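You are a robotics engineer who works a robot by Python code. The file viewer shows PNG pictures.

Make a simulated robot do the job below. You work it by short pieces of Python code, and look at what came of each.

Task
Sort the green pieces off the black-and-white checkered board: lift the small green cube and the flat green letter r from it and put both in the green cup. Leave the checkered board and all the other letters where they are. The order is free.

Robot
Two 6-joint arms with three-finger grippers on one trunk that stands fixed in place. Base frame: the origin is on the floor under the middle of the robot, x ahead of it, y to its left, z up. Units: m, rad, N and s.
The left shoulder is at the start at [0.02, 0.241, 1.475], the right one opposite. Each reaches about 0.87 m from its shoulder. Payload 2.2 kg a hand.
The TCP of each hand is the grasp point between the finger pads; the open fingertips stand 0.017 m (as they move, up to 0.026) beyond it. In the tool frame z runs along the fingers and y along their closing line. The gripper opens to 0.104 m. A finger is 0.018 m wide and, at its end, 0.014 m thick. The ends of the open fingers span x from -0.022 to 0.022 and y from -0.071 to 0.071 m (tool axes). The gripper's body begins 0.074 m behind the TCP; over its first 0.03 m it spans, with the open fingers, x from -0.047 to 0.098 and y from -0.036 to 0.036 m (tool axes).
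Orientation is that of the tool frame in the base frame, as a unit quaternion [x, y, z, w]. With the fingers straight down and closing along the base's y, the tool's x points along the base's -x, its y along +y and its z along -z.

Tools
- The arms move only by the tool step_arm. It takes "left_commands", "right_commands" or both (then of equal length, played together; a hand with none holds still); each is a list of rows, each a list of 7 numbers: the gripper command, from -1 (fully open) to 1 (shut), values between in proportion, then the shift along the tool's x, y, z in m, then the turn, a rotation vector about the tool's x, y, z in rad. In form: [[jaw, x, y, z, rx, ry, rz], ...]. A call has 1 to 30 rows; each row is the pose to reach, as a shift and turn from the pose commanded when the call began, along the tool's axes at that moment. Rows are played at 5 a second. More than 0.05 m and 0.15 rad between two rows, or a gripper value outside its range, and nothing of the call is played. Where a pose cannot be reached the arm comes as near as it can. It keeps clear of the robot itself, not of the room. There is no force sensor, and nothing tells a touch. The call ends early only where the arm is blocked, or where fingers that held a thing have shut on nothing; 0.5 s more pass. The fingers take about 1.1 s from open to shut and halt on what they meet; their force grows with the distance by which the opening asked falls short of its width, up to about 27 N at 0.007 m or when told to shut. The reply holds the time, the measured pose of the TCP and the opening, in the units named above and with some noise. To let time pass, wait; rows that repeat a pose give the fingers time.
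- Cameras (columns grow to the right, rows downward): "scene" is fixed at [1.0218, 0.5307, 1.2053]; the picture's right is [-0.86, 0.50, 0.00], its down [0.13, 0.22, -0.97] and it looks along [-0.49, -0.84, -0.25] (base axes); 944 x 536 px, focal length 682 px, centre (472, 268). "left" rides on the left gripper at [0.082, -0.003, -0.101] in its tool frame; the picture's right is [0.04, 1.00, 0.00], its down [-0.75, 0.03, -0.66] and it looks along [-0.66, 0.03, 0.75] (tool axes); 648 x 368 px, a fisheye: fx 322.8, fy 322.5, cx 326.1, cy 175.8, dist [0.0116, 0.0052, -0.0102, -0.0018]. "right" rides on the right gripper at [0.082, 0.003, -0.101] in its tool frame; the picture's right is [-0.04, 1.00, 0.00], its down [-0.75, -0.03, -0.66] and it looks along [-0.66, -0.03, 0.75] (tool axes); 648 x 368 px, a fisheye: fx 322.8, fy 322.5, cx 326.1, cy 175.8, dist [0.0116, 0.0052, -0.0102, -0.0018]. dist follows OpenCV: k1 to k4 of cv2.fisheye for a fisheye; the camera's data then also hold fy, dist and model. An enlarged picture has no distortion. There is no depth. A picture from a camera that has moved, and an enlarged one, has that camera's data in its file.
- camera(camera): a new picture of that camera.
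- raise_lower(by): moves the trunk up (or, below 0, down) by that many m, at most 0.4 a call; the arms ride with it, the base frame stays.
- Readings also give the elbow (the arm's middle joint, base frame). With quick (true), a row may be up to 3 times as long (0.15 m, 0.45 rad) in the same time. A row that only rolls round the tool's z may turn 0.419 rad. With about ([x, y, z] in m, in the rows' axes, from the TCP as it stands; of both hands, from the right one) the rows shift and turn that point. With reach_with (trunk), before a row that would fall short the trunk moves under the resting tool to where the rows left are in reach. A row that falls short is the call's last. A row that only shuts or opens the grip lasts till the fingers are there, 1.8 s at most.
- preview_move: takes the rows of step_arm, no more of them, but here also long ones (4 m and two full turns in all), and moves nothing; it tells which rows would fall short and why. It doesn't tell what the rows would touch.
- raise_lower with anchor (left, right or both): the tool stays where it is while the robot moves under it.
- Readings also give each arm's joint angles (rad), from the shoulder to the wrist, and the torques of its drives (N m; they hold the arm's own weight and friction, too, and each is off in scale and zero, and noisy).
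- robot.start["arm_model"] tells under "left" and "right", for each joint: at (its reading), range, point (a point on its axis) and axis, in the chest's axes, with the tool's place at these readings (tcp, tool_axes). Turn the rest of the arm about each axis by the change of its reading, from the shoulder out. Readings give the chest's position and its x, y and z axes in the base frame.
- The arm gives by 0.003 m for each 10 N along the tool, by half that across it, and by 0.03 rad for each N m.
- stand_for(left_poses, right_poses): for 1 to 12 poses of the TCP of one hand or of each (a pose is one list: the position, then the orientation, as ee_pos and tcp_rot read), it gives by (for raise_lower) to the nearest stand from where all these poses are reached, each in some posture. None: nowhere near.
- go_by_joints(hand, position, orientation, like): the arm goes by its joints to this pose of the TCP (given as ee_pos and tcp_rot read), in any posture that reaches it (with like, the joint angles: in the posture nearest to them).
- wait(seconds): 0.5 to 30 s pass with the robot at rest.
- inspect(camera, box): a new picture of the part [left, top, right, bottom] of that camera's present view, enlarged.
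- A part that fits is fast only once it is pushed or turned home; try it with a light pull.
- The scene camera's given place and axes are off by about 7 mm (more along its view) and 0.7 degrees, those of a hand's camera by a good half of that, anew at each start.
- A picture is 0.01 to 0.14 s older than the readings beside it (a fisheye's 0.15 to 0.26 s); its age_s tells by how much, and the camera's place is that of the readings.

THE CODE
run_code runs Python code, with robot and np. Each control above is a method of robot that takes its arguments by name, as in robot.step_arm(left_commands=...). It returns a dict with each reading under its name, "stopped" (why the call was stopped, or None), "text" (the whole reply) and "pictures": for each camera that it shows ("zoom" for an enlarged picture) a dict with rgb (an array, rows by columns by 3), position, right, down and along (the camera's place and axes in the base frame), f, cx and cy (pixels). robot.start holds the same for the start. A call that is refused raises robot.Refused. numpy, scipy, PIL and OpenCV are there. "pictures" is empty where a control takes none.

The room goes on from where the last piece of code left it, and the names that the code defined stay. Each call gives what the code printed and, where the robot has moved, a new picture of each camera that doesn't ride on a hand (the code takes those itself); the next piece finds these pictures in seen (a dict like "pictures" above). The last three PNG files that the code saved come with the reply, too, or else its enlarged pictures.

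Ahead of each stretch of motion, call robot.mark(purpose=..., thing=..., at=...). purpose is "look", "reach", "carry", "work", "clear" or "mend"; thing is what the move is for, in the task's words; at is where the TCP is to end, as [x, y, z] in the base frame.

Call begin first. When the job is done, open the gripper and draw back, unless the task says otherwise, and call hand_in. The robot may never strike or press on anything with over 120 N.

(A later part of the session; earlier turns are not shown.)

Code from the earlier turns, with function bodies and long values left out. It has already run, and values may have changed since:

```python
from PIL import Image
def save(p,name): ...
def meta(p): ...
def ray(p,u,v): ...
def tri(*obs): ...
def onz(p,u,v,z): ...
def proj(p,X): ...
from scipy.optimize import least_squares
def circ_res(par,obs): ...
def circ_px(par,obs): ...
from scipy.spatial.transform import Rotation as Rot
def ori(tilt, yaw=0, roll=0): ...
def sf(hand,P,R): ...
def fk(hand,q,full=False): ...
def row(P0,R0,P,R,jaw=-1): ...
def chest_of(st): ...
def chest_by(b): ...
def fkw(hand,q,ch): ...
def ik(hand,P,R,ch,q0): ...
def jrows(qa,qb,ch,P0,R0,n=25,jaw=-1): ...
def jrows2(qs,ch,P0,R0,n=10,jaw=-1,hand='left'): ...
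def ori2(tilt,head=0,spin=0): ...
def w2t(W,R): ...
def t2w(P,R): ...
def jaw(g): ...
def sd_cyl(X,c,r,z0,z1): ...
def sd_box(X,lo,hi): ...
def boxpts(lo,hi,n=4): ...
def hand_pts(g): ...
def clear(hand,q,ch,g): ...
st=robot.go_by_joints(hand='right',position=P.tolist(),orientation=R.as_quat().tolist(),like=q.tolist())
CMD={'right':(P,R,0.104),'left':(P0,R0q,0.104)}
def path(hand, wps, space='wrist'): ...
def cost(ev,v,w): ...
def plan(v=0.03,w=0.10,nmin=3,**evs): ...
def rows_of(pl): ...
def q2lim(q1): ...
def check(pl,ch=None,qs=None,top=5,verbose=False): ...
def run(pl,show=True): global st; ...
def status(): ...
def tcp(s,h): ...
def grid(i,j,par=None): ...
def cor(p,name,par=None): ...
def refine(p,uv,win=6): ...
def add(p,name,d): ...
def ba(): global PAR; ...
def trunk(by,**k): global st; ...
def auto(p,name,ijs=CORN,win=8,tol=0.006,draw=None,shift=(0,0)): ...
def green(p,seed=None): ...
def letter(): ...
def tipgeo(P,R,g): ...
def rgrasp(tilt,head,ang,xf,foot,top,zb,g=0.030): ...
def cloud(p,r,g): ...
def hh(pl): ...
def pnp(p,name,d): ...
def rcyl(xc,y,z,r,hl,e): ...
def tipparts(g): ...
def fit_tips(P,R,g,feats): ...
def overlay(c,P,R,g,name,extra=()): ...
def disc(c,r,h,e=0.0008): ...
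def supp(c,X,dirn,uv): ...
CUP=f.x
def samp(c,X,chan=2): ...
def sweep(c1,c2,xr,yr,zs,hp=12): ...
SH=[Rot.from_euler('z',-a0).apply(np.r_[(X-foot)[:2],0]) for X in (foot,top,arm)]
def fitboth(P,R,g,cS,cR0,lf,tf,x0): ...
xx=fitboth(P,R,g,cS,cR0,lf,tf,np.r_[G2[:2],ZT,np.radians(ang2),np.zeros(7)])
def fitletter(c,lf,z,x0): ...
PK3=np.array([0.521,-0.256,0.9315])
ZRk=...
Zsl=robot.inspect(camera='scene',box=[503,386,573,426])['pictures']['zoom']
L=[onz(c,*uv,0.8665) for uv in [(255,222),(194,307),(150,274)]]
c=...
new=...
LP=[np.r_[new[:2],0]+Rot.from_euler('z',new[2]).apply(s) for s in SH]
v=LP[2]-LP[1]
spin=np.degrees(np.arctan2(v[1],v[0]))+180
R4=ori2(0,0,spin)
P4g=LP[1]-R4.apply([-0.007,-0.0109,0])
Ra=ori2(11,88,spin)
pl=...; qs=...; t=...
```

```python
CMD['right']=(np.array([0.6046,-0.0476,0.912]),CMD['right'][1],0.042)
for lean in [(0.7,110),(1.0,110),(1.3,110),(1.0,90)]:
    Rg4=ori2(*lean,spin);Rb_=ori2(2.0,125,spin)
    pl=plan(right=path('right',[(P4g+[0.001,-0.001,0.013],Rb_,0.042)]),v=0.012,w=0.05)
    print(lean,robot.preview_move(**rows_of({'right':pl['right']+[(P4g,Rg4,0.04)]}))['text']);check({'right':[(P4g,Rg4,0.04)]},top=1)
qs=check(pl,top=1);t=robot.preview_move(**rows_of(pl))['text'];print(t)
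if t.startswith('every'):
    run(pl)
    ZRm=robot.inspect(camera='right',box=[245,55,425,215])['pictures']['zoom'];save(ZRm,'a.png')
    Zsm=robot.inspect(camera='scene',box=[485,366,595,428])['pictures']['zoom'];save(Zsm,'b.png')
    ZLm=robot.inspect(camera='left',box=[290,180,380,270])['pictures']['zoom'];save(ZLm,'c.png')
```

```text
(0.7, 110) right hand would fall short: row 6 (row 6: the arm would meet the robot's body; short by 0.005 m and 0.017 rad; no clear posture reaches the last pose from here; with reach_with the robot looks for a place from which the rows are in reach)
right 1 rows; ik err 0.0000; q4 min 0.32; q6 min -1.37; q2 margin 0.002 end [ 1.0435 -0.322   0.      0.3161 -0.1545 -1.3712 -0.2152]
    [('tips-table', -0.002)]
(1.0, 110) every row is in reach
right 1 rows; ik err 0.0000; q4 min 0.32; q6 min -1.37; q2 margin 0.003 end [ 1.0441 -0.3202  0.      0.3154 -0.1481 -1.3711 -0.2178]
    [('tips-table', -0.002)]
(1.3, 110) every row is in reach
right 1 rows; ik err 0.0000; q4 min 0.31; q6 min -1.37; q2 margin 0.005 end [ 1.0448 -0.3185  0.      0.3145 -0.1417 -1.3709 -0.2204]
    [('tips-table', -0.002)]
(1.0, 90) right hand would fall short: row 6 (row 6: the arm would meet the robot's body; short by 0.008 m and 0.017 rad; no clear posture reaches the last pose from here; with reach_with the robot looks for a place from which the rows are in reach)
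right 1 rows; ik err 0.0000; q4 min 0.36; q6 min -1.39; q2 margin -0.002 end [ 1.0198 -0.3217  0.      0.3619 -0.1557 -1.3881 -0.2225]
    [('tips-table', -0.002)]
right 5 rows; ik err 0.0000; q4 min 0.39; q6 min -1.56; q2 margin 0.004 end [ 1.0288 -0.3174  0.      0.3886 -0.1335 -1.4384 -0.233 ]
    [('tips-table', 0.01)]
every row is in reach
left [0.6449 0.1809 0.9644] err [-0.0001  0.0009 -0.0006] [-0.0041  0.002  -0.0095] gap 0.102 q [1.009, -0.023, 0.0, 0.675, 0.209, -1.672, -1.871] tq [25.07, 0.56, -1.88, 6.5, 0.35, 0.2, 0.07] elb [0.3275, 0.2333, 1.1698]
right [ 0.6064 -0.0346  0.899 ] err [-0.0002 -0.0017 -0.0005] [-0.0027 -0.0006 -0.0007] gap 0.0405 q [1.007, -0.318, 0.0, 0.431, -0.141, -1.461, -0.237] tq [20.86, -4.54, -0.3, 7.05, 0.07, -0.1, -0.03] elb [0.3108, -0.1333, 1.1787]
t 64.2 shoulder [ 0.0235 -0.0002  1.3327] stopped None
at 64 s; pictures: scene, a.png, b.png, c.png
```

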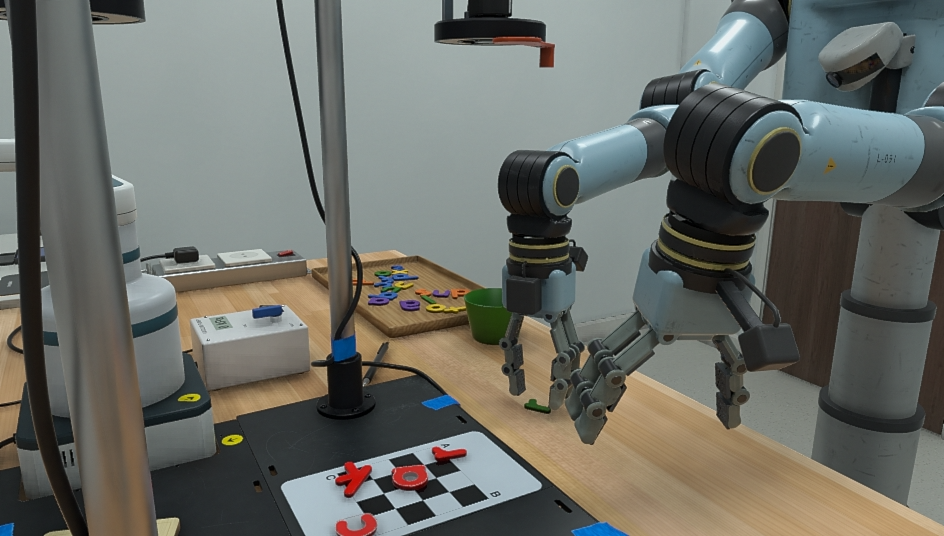

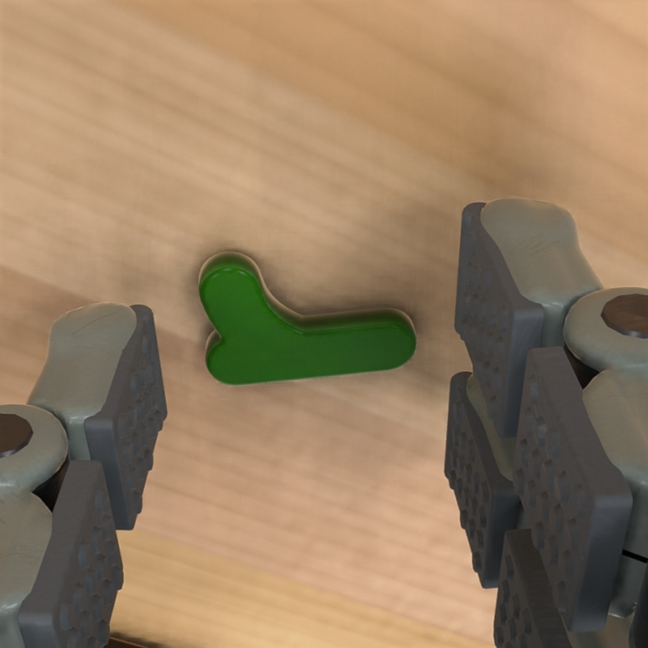

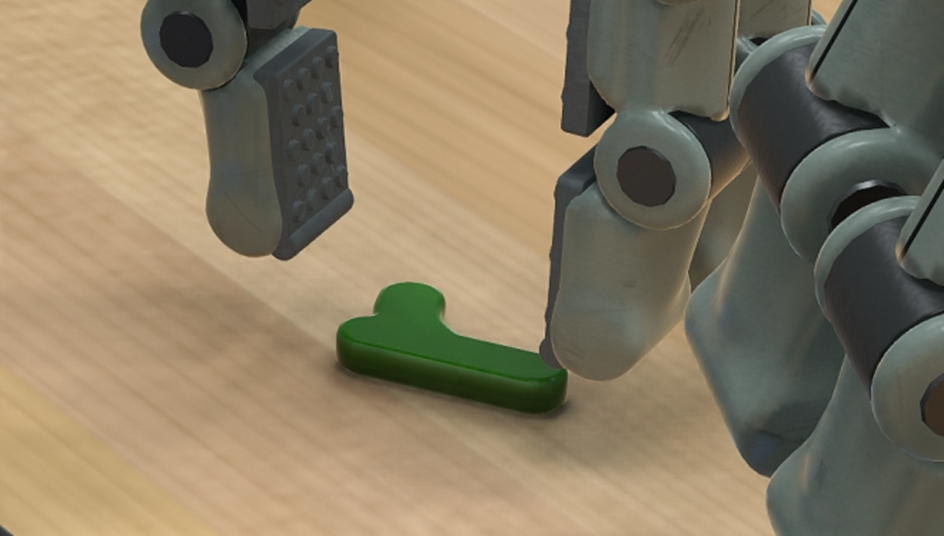

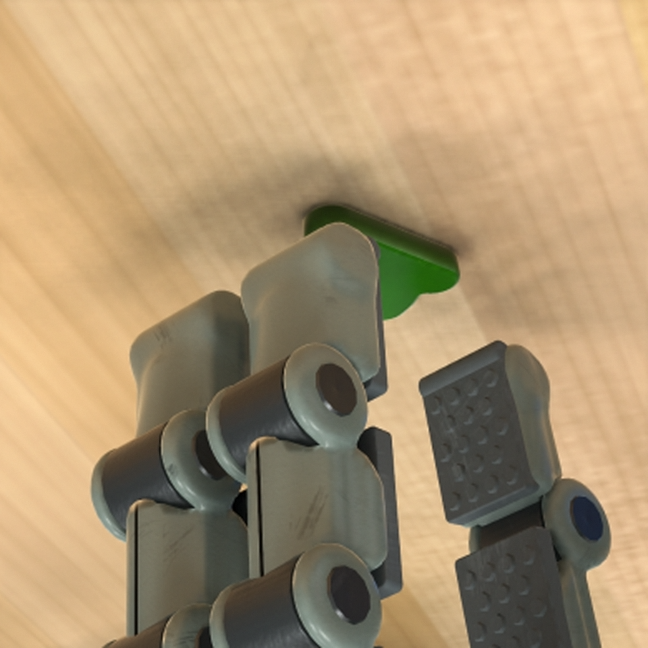

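```python
P,R=tcp(st,'right');g=st['right_finger_gap'];cS=cor(Zsm,'scene');cR0=cor(ZRm,'right')
lf=[('s',0,(1,0),(567,385)),('s',0,(0,1),(535,413)),('s',1,(-0.25,0.97),(362,376)),('s',1,(-1,0),(336,342)),('s',2,(-1,0),(374,305)),('s',2,(1,0),(445,305)),('s',2,(0,-1),(410,282)),
    ('h',0,(1,0),(416,340)),('h',0,(0,1),(385,370)),('h',0,(0,-1),(385,309)),('h',1,(0,1),(235,384)),('h',1,(-1,0),(206,355)),('h',2,(0,-1),(228,252)),('h',2,(-1,0),(199,285))]
tf=[('s','Tlip',(0,1),(283,260)),('s','Tlip',(1,0),(354,200)),('s','Tlip',(0.62,0.78),(320,235)),('s','Tsh',(0,1),(255,256)),('s','Blip',(-1,0),(539,352)),('s','Bsh',(0,1),(600,380)),
    ('h','Alip',(0,-1),(474,202)),('h','Alip',(-1,-0.05),(461,215)),('h','Tsh',(0,-1),(103,302)),('h','Tlip',(0,-1),(140,305)),('h','Tlip',(0.99,-0.16),(154,317)),('h','Blip',(0,-1),(461,372)),('h','Blip',(-1,-0.05),(445,468))]
x5=fitboth(P,R,g,cS,cR0,lf,tf,np.r_[new[:2],xx[2],new[2],np.zeros(7)])
LP=[np.r_[x5[:2],x5[2]+0.003]+Rot.from_euler('z',x5[3]).apply(s) for s in SH]
print('shell heights',tipgeo(P+x5[4:7],R,g)-x5[2]+0.0003,[R.inv().apply(X-P-x5[4:7]) for X in LP])
overlay(cS,P+x5[4:7],R,g+x5[7],'a.png',LP)
```

```text
letter [ 0.6042 -0.0209  0.8627 -1.0062] tips [-0.0008 -0.0004  0.0012 -0.0006] cam [-0.0001 -0.0009  0.001 ] [-0.18  0.13 -0.08  0.06 -0.06 -0.12  0.1   0.05  0.23  0.36  0.15 -0.12
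  0.12 -0.09 -0.08 -0.09  0.26 -0.22 -0.21  0.15  0.28  0.17 -0.53  0.05
 -0.03  0.07  0.08 -0.01 -0.06  0.07]
shell heights [0.0131 0.013  0.0113 0.0112] [array([-0.0059,  0.0118,  0.0349]), array([-0.0068, -0.0103,  0.0342]), array([ 0.0047, -0.0102,  0.0343])]
at 64 s; pictures: a.png
```

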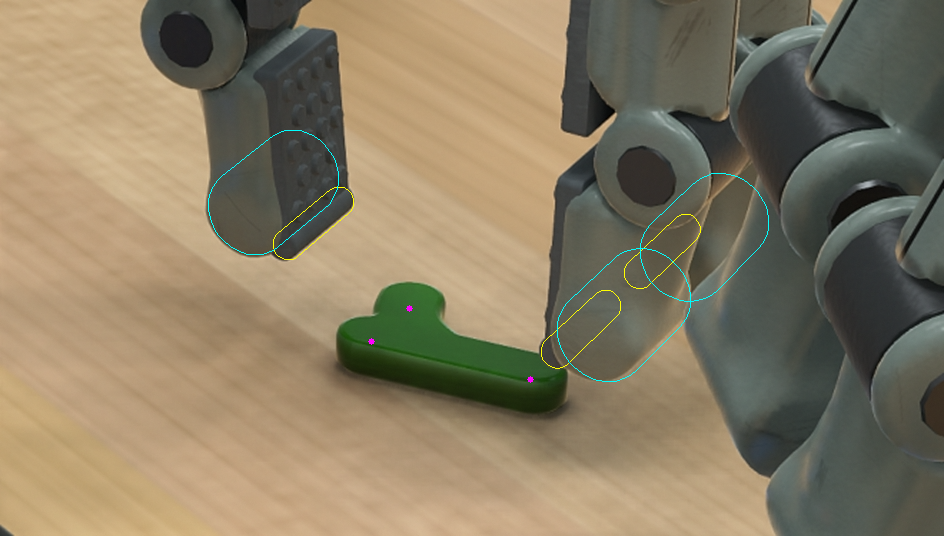

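```python
Rg4=ori2(1.1,112,spin);P8=CMD['right'][0]+R.apply([0.0004,0.0009,0])+[0,0,-0.0135]
pl=plan(right=path('right',[(P8,Rg4,0.037)],space='tcp'),v=0.005)
t=robot.preview_move(**rows_of(pl))['text'];print(t)
if t.startswith('every'):
    run(pl)
    ZRn=robot.inspect(camera='right',box=[245,55,425,215])['pictures']['zoom'];save(ZRn,'a.png')
    Zsn=robot.inspect(camera='scene',box=[495,377,585,428])['pictures']['zoom'];save(Zsn,'b.png')
    ZLn=robot.inspect(camera='left',box=[290,180,380,270])['pictures']['zoom'];Image.fromarray(ZLn['rgb'][::-1,::-1]).save('c.png')
    P,R=tcp(st,'right');print('shell heights',tipgeo(P+x5[4:7],R,g)-x5[2]+0.0003,[R.inv().apply(X-P-x5[4:7]) for X in LP])
```

```text
every row is in reach
left [0.6447 0.1809 0.9647] err [-0.0003  0.0009 -0.0003] [-0.0046 -0.0008 -0.0092] gap 0.102 q [1.009, -0.021, 0.0, 0.675, 0.209, -1.672, -1.871] tq [23.34, 0.76, -1.31, 6.9, 0.34, 0.26, 0.1] elb [0.327, 0.2333, 1.1711]
right [ 0.605  -0.033   0.8862] err [-0.0008 -0.0007  0.0002] [-0.      0.0038 -0.0006] gap 0.0374 q [1.033, -0.318, 0.0, 0.34, -0.147, -1.388, -0.222] tq [20.57, -4.1, -0.06, 6.58, 0.13, 0.22, 0.03] elb [0.3169, -0.134, 1.1862]
t 65.2 shoulder [ 0.0232 -0.0003  1.3328] stopped None
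shell heights [-0.0001 -0.0001 -0.0012 -0.0012] [array([-0.0062,  0.0103,  0.022 ]), array([-0.0071, -0.0117,  0.0215]), array([ 0.0044, -0.0116,  0.0215])]
at 65 s; pictures: scene, a.png, b.png, c.png
```

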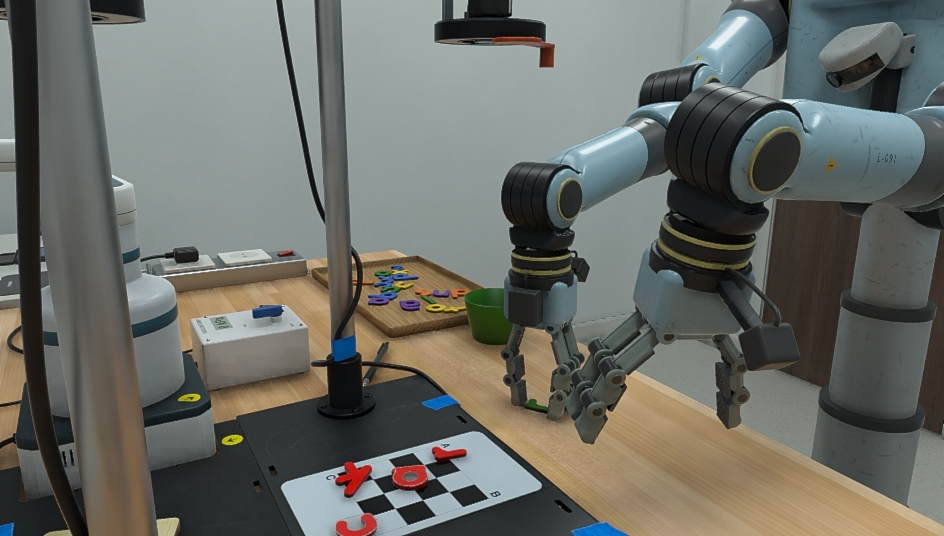

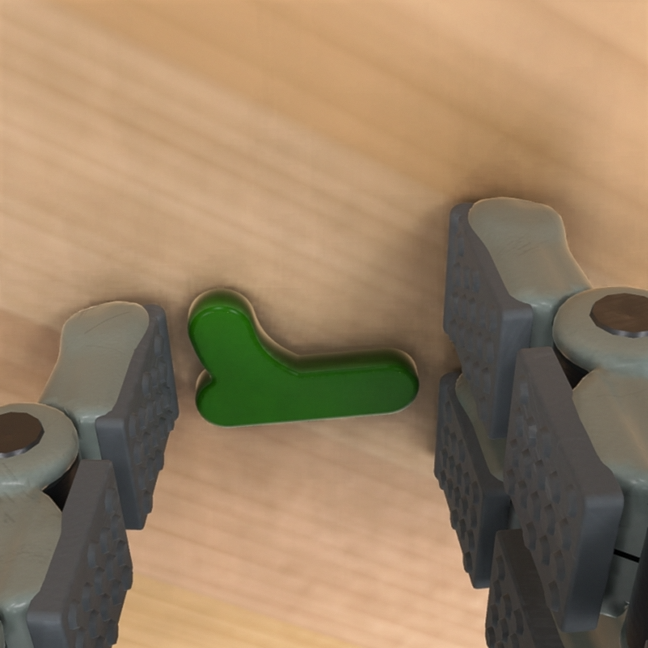

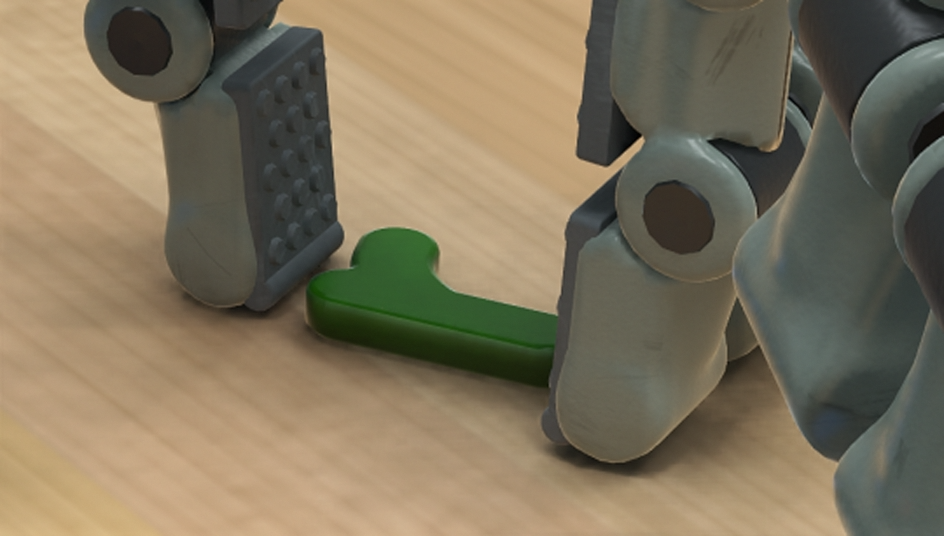

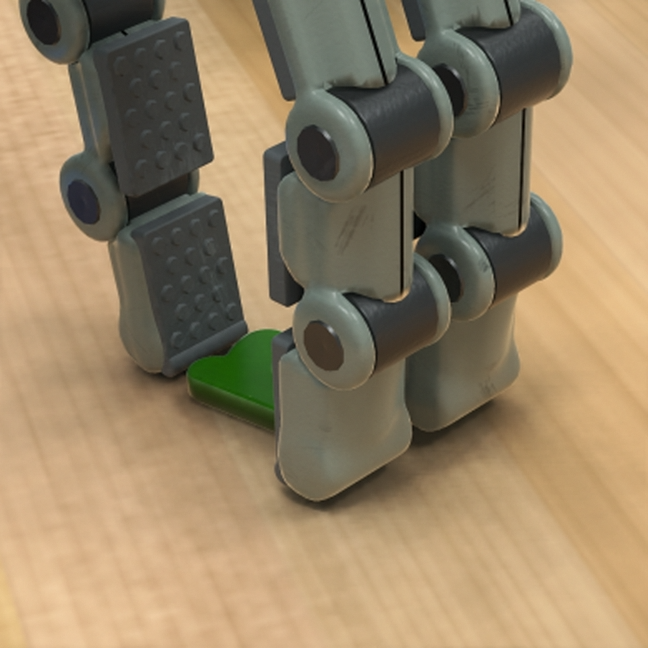

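```python
g=st['right_finger_gap'];cS=cor(Zsn,'scene');cR0=cor(ZRn,'right')
lf=[('s',0,(-0.25,0.97),(540,386)),('s',1,(-0.25,0.97),(340,344)),('s',1,(-1,0),(306,300)),('s',2,(-1,0),(351,258)),('s',2,(1,0),(439,256)),('s',2,(0,-1),(396,227)),
    ('h',0,(1,0),(419,383)),('h',0,(0,1),(388,412)),('h',0,(0,-1),(385,350)),('h',1,(0,1),(226,426)),('h',1,(-1,0),(196,398)),('h',2,(0,-1),(220,290)),('h',2,(-1,0),(188,326))]
tf=[('s','Tlip',(0,1),(257,311)),('s','Tlip',(1,0),(344,237)),('s','Tlip',(0.62,0.78),(302,281)),('s','Tsh',(0,1),(222,307)),('s','Blip',(-1,0),(542,425)),('s','Bsh',(0,1),(615,463)),
    ('h','Alip',(0,-1),(463,202)),('h','Alip',(-1,-0.05),(450,215)),('h','Tsh',(0,-1),(115,301)),('h','Tlip',(0,-1),(152,304)),('h','Tlip',(0.99,-0.16),(166,317)),('h','Blip',(0,-1),(451,372)),('h','Blip',(-1,-0.05),(435,468))]
x6=fitboth(P,R,g,cS,cR0,lf,tf,x5)
LP=[np.r_[x6[:2],x6[2]+0.003]+Rot.from_euler('z',x6[3]).apply(s) for s in SH]
print('shell heights',tipgeo(P+x6[4:7],R,g)-x6[2]+0.0003,[R.inv().apply(X-P-x6[4:7]) for X in LP])
```

```text
letter [ 0.603  -0.0226  0.8617 -1.0064] tips [-0.0004 -0.0019  0.0009 -0.0005] cam [-0.0015 -0.0002  0.0004] [ 0.34 -0.25  0.11 -0.15 -0.19  0.09  0.02  0.35  0.52  0.26 -0.09  0.14
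 -0.04  0.05 -0.22  0.29 -0.28 -0.2   0.02  0.26  0.2  -0.58  0.02  0.06
  0.22  0.03 -0.1  -0.01  0.03]
shell heights [ 0.0006  0.0006 -0.0005 -0.0005] [array([-0.0048,  0.0109,  0.0226]), array([-0.0057, -0.0111,  0.0222]), array([ 0.0058, -0.0111,  0.0222])]
at 65 s; pictures: none, as the robot has not moved
```

```python
P9=P8+R.apply([0.0016,0,0]);P9[2]=P8[2]-0.0002;Rg5=ori2(1.15,125,spin)
pl={'right':[(P9,Rg5,0.037),(P9,Rg5,0.026)]}
t=robot.preview_move(**rows_of(pl))['text'];print(t)
if t.startswith('every'):
    run(pl)
    ZRo=robot.inspect(camera='right',box=[245,55,425,215])['pictures']['zoom'];save(ZRo,'a.png')
    if st['right_finger_gap']>0.029:
        robot.mark(purpose='carry',thing='flat green letter r',at=PK3.tolist())
        pl=plan(right=path('right',[(P9+[0.002,-0.009,0.022],ori2(1.8,110,spin),0.026)],space='tcp'),v=0.009)
        t=robot.preview_move(**rows_of(pl))['text'];print(t)
        if t.startswith('every'): run(pl)
        ZRp=robot.inspect(camera='right',box=[245,55,425,215])['pictures']['zoom'];save(ZRp,'b.png')
    Zsp=robot.inspect(camera='scene',box=[485,360,595,422])['pictures']['zoom'];save(Zsp,'c.png')
```

```text
every row is in reach
left [0.6449 0.1809 0.9646] err [-0.0001  0.0009 -0.0004] [-0.0041  0.002  -0.0095] gap 0.102 q [1.009, -0.021, 0.0, 0.675, 0.209, -1.674, -1.871] tq [23.93, 0.44, -1.71, 7.07, 0.37, 0.16, 0.03] elb [0.327, 0.2333, 1.1711]
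right [ 0.6043 -0.0341  0.8861] err [-0.0001 -0.001   0.0003] [-0.0001 -0.003  -0.0026] gap 0.0324 q [1.005, -0.319, 0.0, 0.394, -0.159, -1.414, -0.227] tq [19.94, -5.32, 0.08, 6.45, 0.35, -0.04, -0.03] elb [0.3144, -0.1331, 1.1789]
t 66.3 shoulder [ 0.0235 -0.0003  1.3327] stopped None
right hand would fall short: row 2, 3, 4 (row 2: the arm would meet the robot's body; short by 0.006 m and 0.0 rad; no clear posture reaches the last pose from here; it does with the tool turned by [0.506, -0.14, -0.017] rad about the base axes; with reach_with the robot looks for a place from which the rows are in reach)
at 66 s; pictures: scene, a.png, b.png, c.png
```

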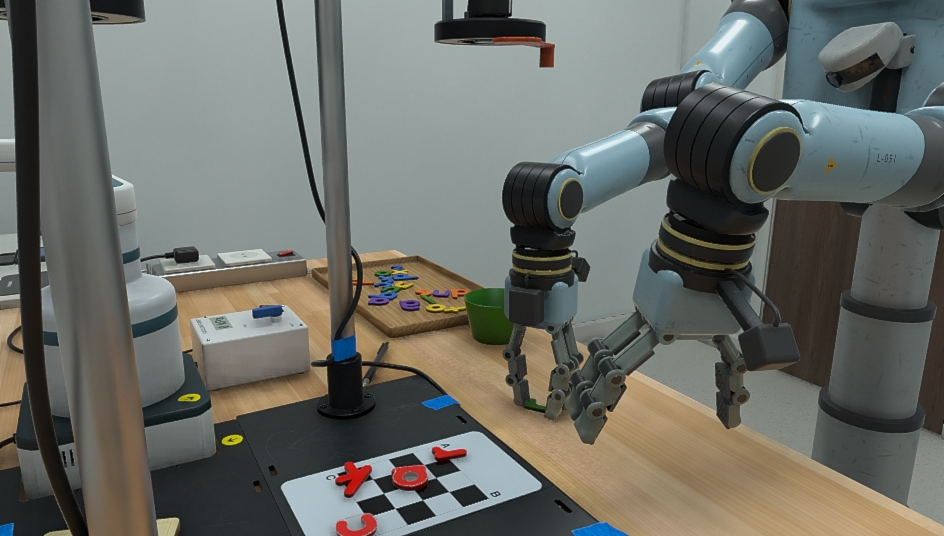

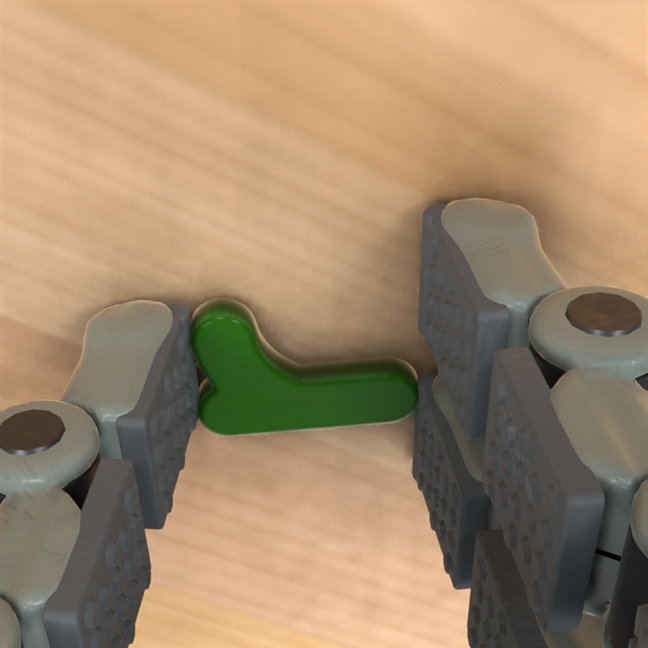

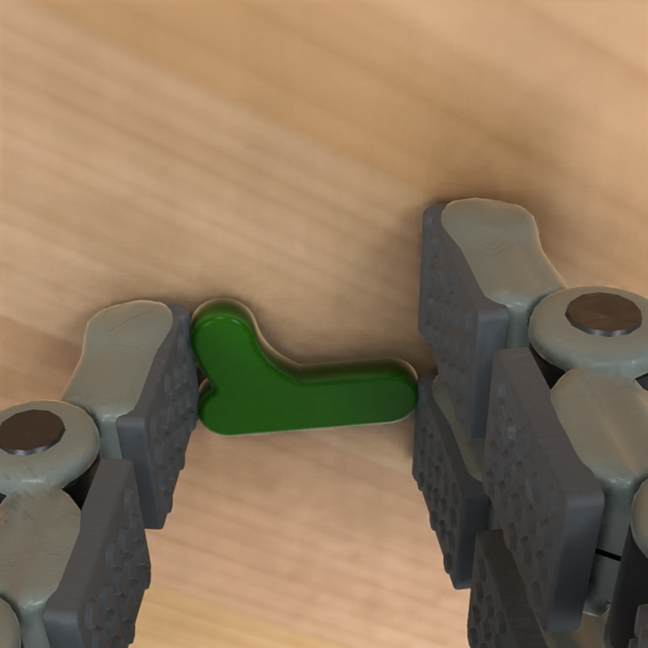

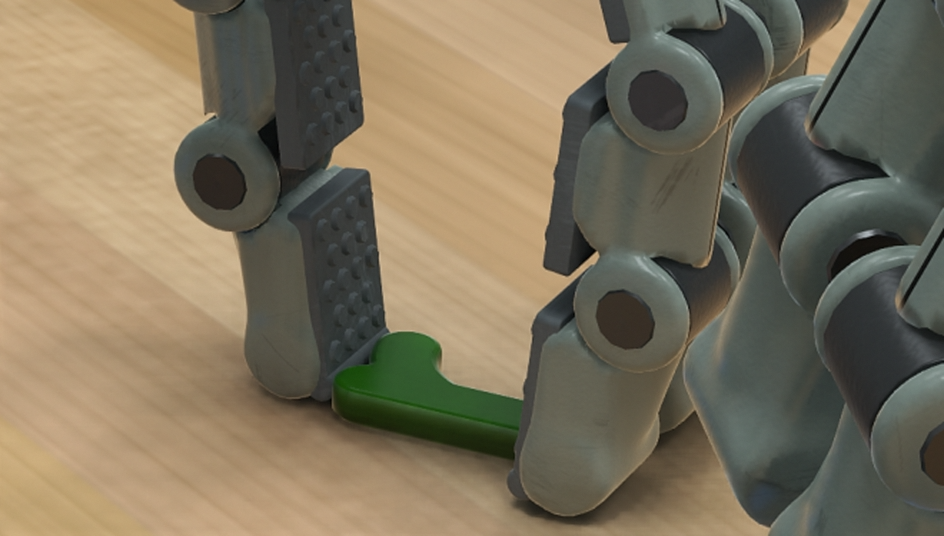

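```python
pl=plan(right=path('right',[(P9+[0.007,-0.014,0.022],ori2(1.6,115,spin),0.026)],space='tcp'),v=0.009)
t=robot.preview_move(**rows_of(pl))['text'];print(t)
if t.startswith('every'):
    robot.mark(purpose='carry',thing='flat green letter r',at=PK3.tolist())
    run(pl)
ZRp=robot.inspect(camera='right',box=[245,55,425,215])['pictures']['zoom'];save(ZRp,'b.png')
Zsp=robot.inspect(camera='scene',box=[475,345,585,407])['pictures']['zoom'];save(Zsp,'c.png')
RK2=ori2(10,5,spin-5);PK4=np.array([CUP[0],CUP[1]+0.0007,0.9205])-RK2.apply([0,0.003,0.012])
pl=plan(right=path('right',[(np.array([0.60,-0.105,0.953]),ori2(4,55,spin-1),0.026),(np.array([0.565,-0.19,0.972]),ori2(8,10,spin-3),0.026),(PK4+[0.002,0.003,0.034],RK2,0.026),(PK4,RK2,0.026)],space='tcp'),v=0.024,w=0.08)
qs=check(pl,top=6);t=robot.preview_move(**rows_of(pl))['text'];print(t,PK4)
print([(p-PK4).round(3) for p,_,_ in pl['right'][-9:]])
```

```text
every row is in reach
left [0.645  0.181  0.9645] err [ 0.      0.001  -0.0005] [-0.0058  0.0008 -0.0094] gap 0.102 q [1.009, -0.021, 0.0, 0.675, 0.209, -1.674, -1.871] tq [23.32, 0.17, -1.76, 7.16, 0.35, 0.21, -0.04] elb [0.327, 0.2333, 1.1711]
right [ 0.6117 -0.0484  0.9072] err [ 0.0003 -0.0013 -0.0006] [ 0.0016  0.0037 -0.0006] gap 0.0324 q [0.984, -0.3, 0.0, 0.511, -0.138, -1.508, -0.264] tq [21.86, -4.08, -0.08, 6.84, 0.17, 0.1, 0.01] elb [0.3126, -0.1411, 1.1733]
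t 67.5 shoulder [ 0.0236 -0.0002  1.3327] stopped None
right 15 rows; ik err 0.0000; q4 min 0.53; q6 min -1.93; q2 margin 0.014 end [ 0.438   0.0454  0.      1.5909  0.0617 -1.8404 -0.4307]
    [('tips-cup', -0.019), ('fing-cup', 0.015), ('tips-table', 0.021), ('tips-board', 0.037), ('fing-board', 0.052), ('fing-table', 0.057)]
every row is in reach [ 0.5281 -0.2546  0.9325]
[array([0.055, 0.104, 0.035]), array([0.045, 0.082, 0.038]), array([0.035, 0.061, 0.039]), array([0.024, 0.04 , 0.039]), array([0.012, 0.019, 0.037]), array([0.001, 0.002, 0.031]), array([0.   , 0.   , 0.014]), array([0.   , 0.   , 0.003]), array([0., 0., 0.])]
at 68 s; pictures: scene, b.png, c.png
```

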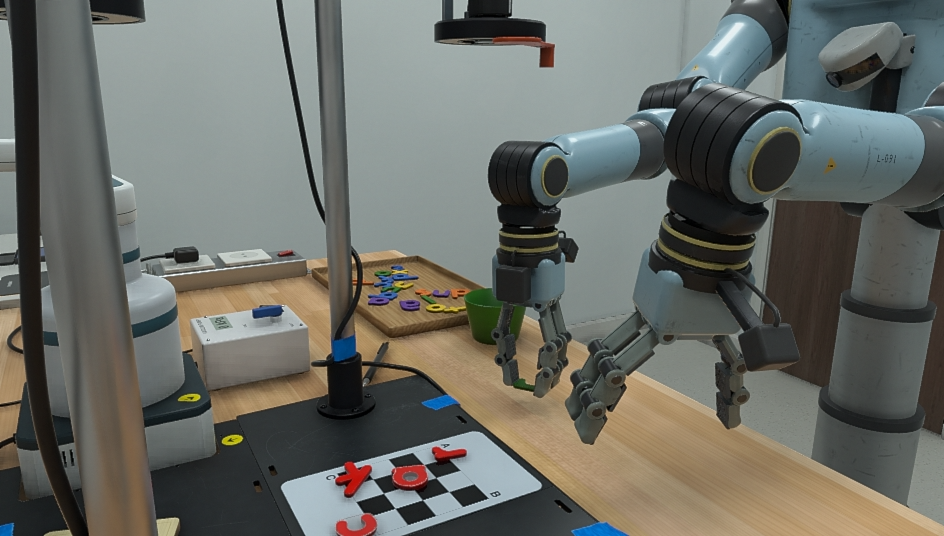

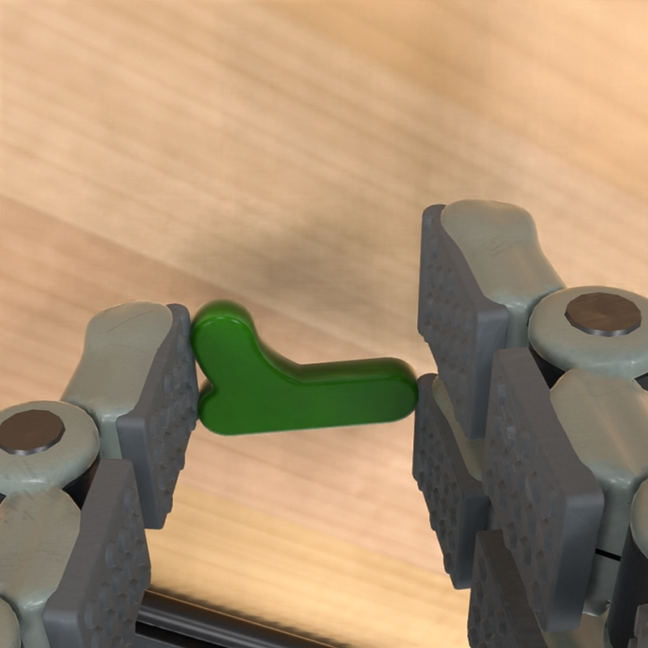

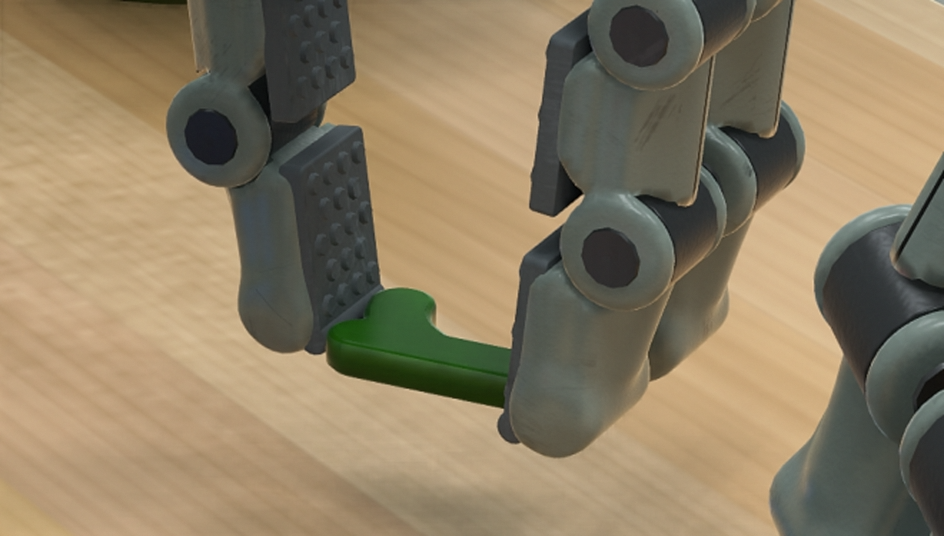

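```python
PK4=np.array([CUP[0],CUP[1]+0.0007,0.9205])-RK2.apply([0,0.003,0.017])
pl=plan(right=path('right',[(np.array([0.60,-0.105,0.953]),ori2(4,55,spin-1),0.026),(np.array([0.565,-0.19,0.973]),ori2(8,10,spin-3),0.026),(PK4+[0.002,0.003,0.031],RK2,0.026),(PK4,RK2,0.026)],space='tcp'),v=0.022,w=0.08)
t=robot.preview_move(**rows_of(pl))['text'];print(t,PK4)
if t.startswith('every'):
    robot.mark(purpose='carry',thing='flat green letter r',at=PK4.tolist())
    run(pl)
    ZRq=robot.inspect(camera='right',box=[205,10,465,240])['pictures']['zoom'];save(ZRq,'a.png')
    Zsq=robot.inspect(camera='scene',box=[420,255,590,352])['pictures']['zoom'];save(Zsq,'b.png')
```

```text
every row is in reach [ 0.5272 -0.2547  0.9374]
left [0.6449 0.1808 0.9645] err [-0.0001  0.0008 -0.0005] [-0.0041  0.002  -0.0095] gap 0.102 q [1.009, -0.023, 0.0, 0.675, 0.209, -1.674, -1.871] tq [24.1, -0.22, -1.35, 6.96, 0.45, 0.23, -0.01] elb [0.3267, 0.2322, 1.1706]
right [ 0.5271 -0.2567  0.9373] err [-0.0001 -0.002  -0.0001] [-0.0041  0.0041 -0.0007] gap 0.0324 q [0.442, 0.047, 0.0, 1.606, 0.059, -1.862, -0.429] tq [15.59, 0.17, 0.02, 7.24, -0.02, 0.4, -0.03] elb [0.1924, -0.2562, 1.0335]
t 71.2 shoulder [ 0.0234 -0.0003  1.3327] stopped None
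at 71 s; pictures: scene, a.png, b.png
```

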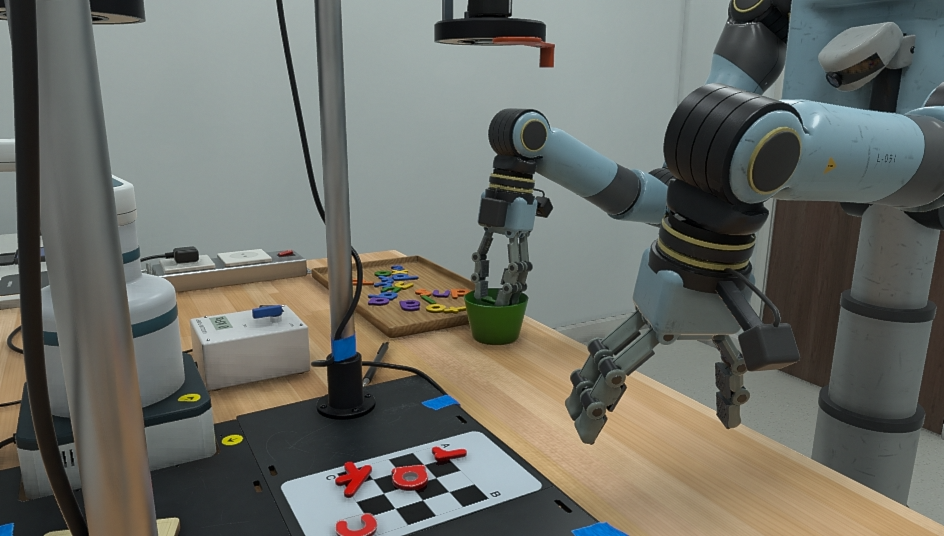

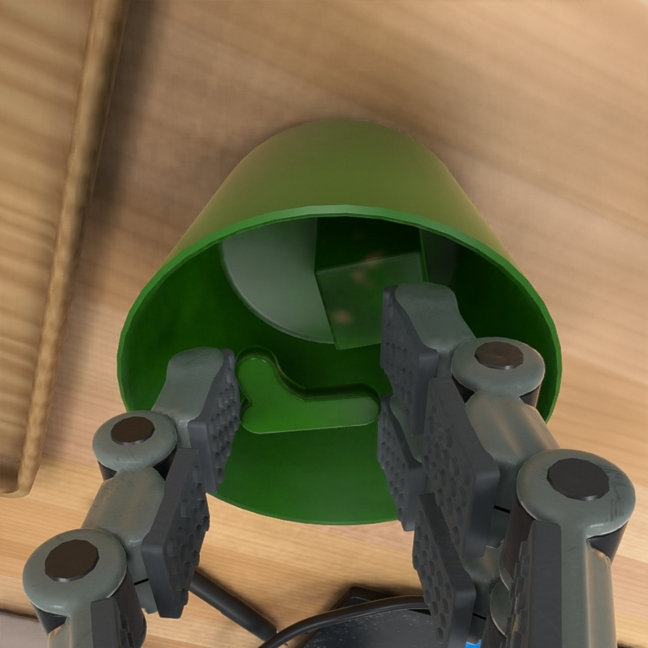

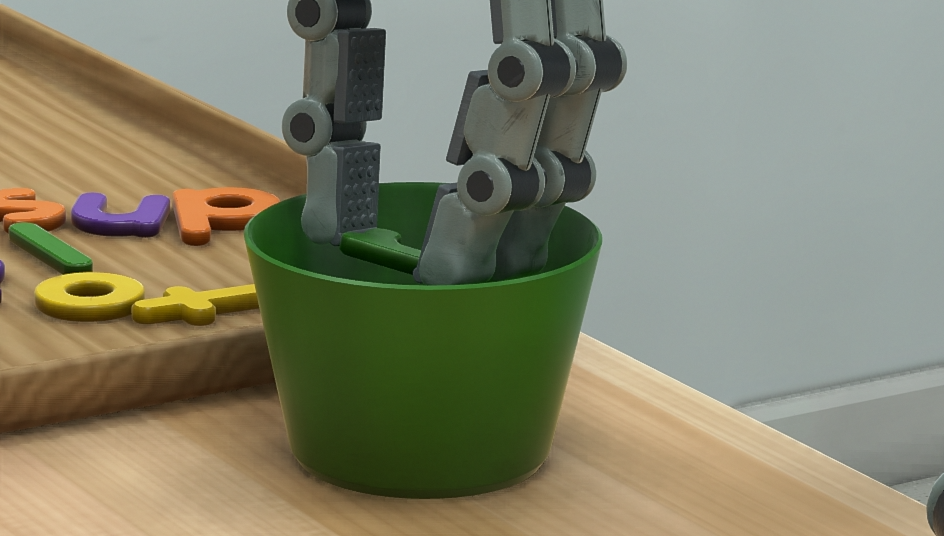

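```python
PE=PK4+[0.002,0,0.085];RE=ori2(15,5,spin-5)
pl=plan(right=path('right',[(PK4+[0,0.001,0.03],RK2,0.026),(PE,RE,0.026)],space='tcp'),v=0.016)
pl['right']=[(PK4,RK2,0.039)]+[(p,r,float(np.interp(p[2]-PK4[2],[0.033,0.08],[0.039,0.104]))) for p,r,g in pl['right']]
t=robot.preview_move(**rows_of(pl))['text'];print(t)
if t.startswith('every'):
    robot.mark(purpose='clear',thing='flat green letter r',at=PE.tolist())
    run(pl)
    Rz=robot.camera(camera='right')['pictures']['right'];save(Rz,'a.png')
    ZRz=robot.inspect(camera='right',box=[245,0,415,140])['pictures']['zoom'];Image.fromarray((255*(ZRz['rgb']/255)**0.7).astype(np.uint8)).save('b.png')
    Zz=robot.inspect(camera='scene',box=[270,400,560,536])['pictures']['zoom'];save(Zz,'c.png')
```

```text
every row is in reach
left [0.645  0.1809 0.9645] err [ 0.      0.0009 -0.0005] [-0.0041  0.002  -0.0095] gap 0.102 q [1.009, -0.021, 0.0, 0.675, 0.209, -1.674, -1.871] tq [23.87, -0.06, -1.54, 6.53, 0.28, 0.26, 0.05] elb [0.329, 0.2322, 1.1694]
right [ 0.5291 -0.256   1.0218] err [-0.0001 -0.0013 -0.0006] [ 0.0035 -0.0046 -0.0018] gap 0.1038 q [0.506, 0.065, 0.0, 1.785, 0.098, -2.011, -0.405] tq [15.85, 1.19, -0.15, 6.64, 0.14, 0.52, 0.02] elb [0.2107, -0.2639, 1.043]
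t 73.5 shoulder [ 0.0236 -0.0002  1.3327] stopped None
at 74 s; pictures: scene, a.png, b.png, c.png
```

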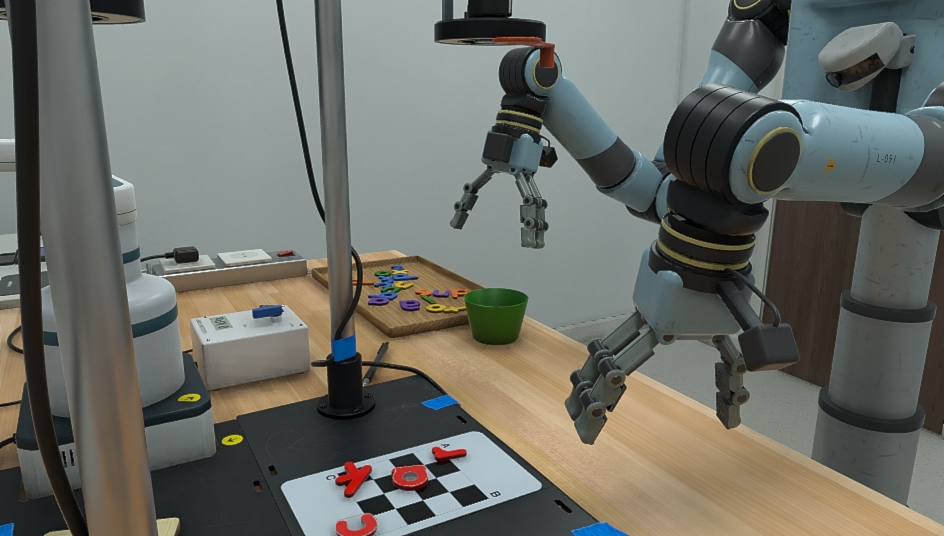

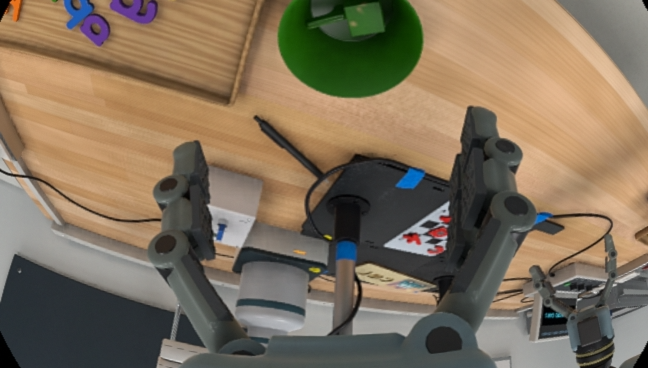

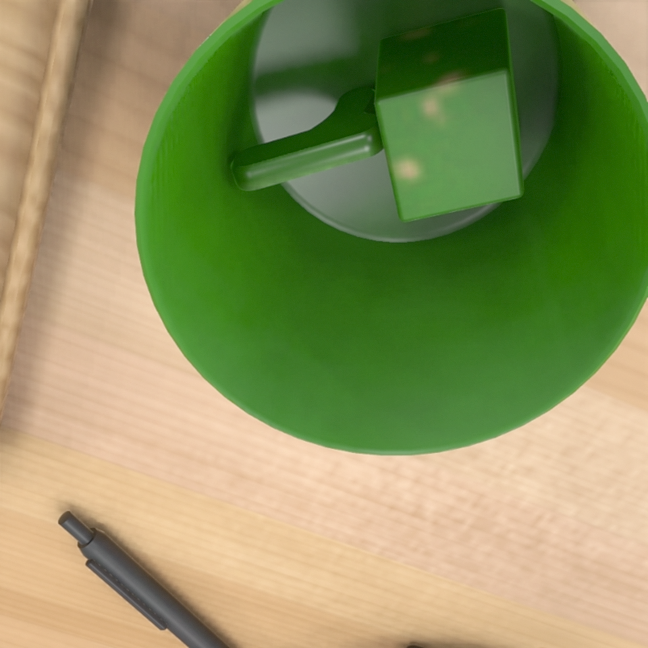

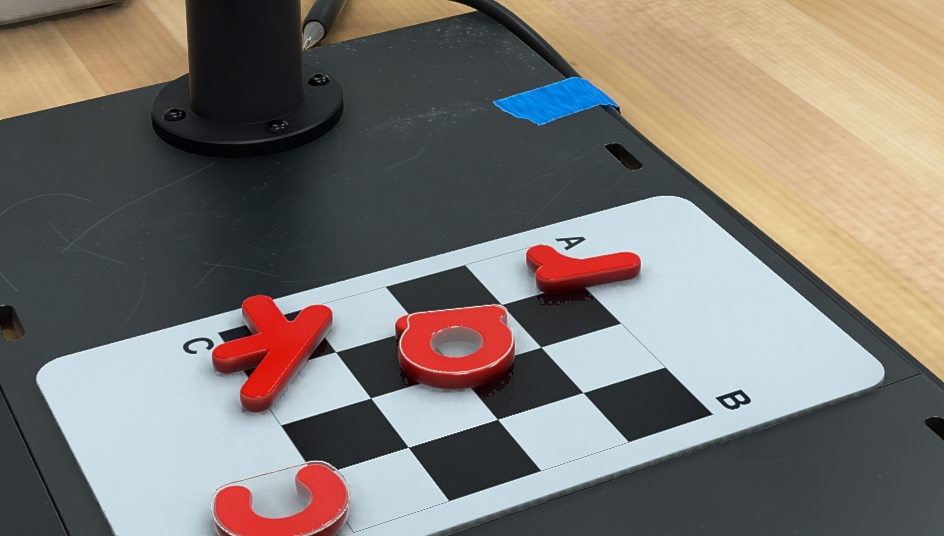

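Request:
hand_in()

```text
Handed in.
```

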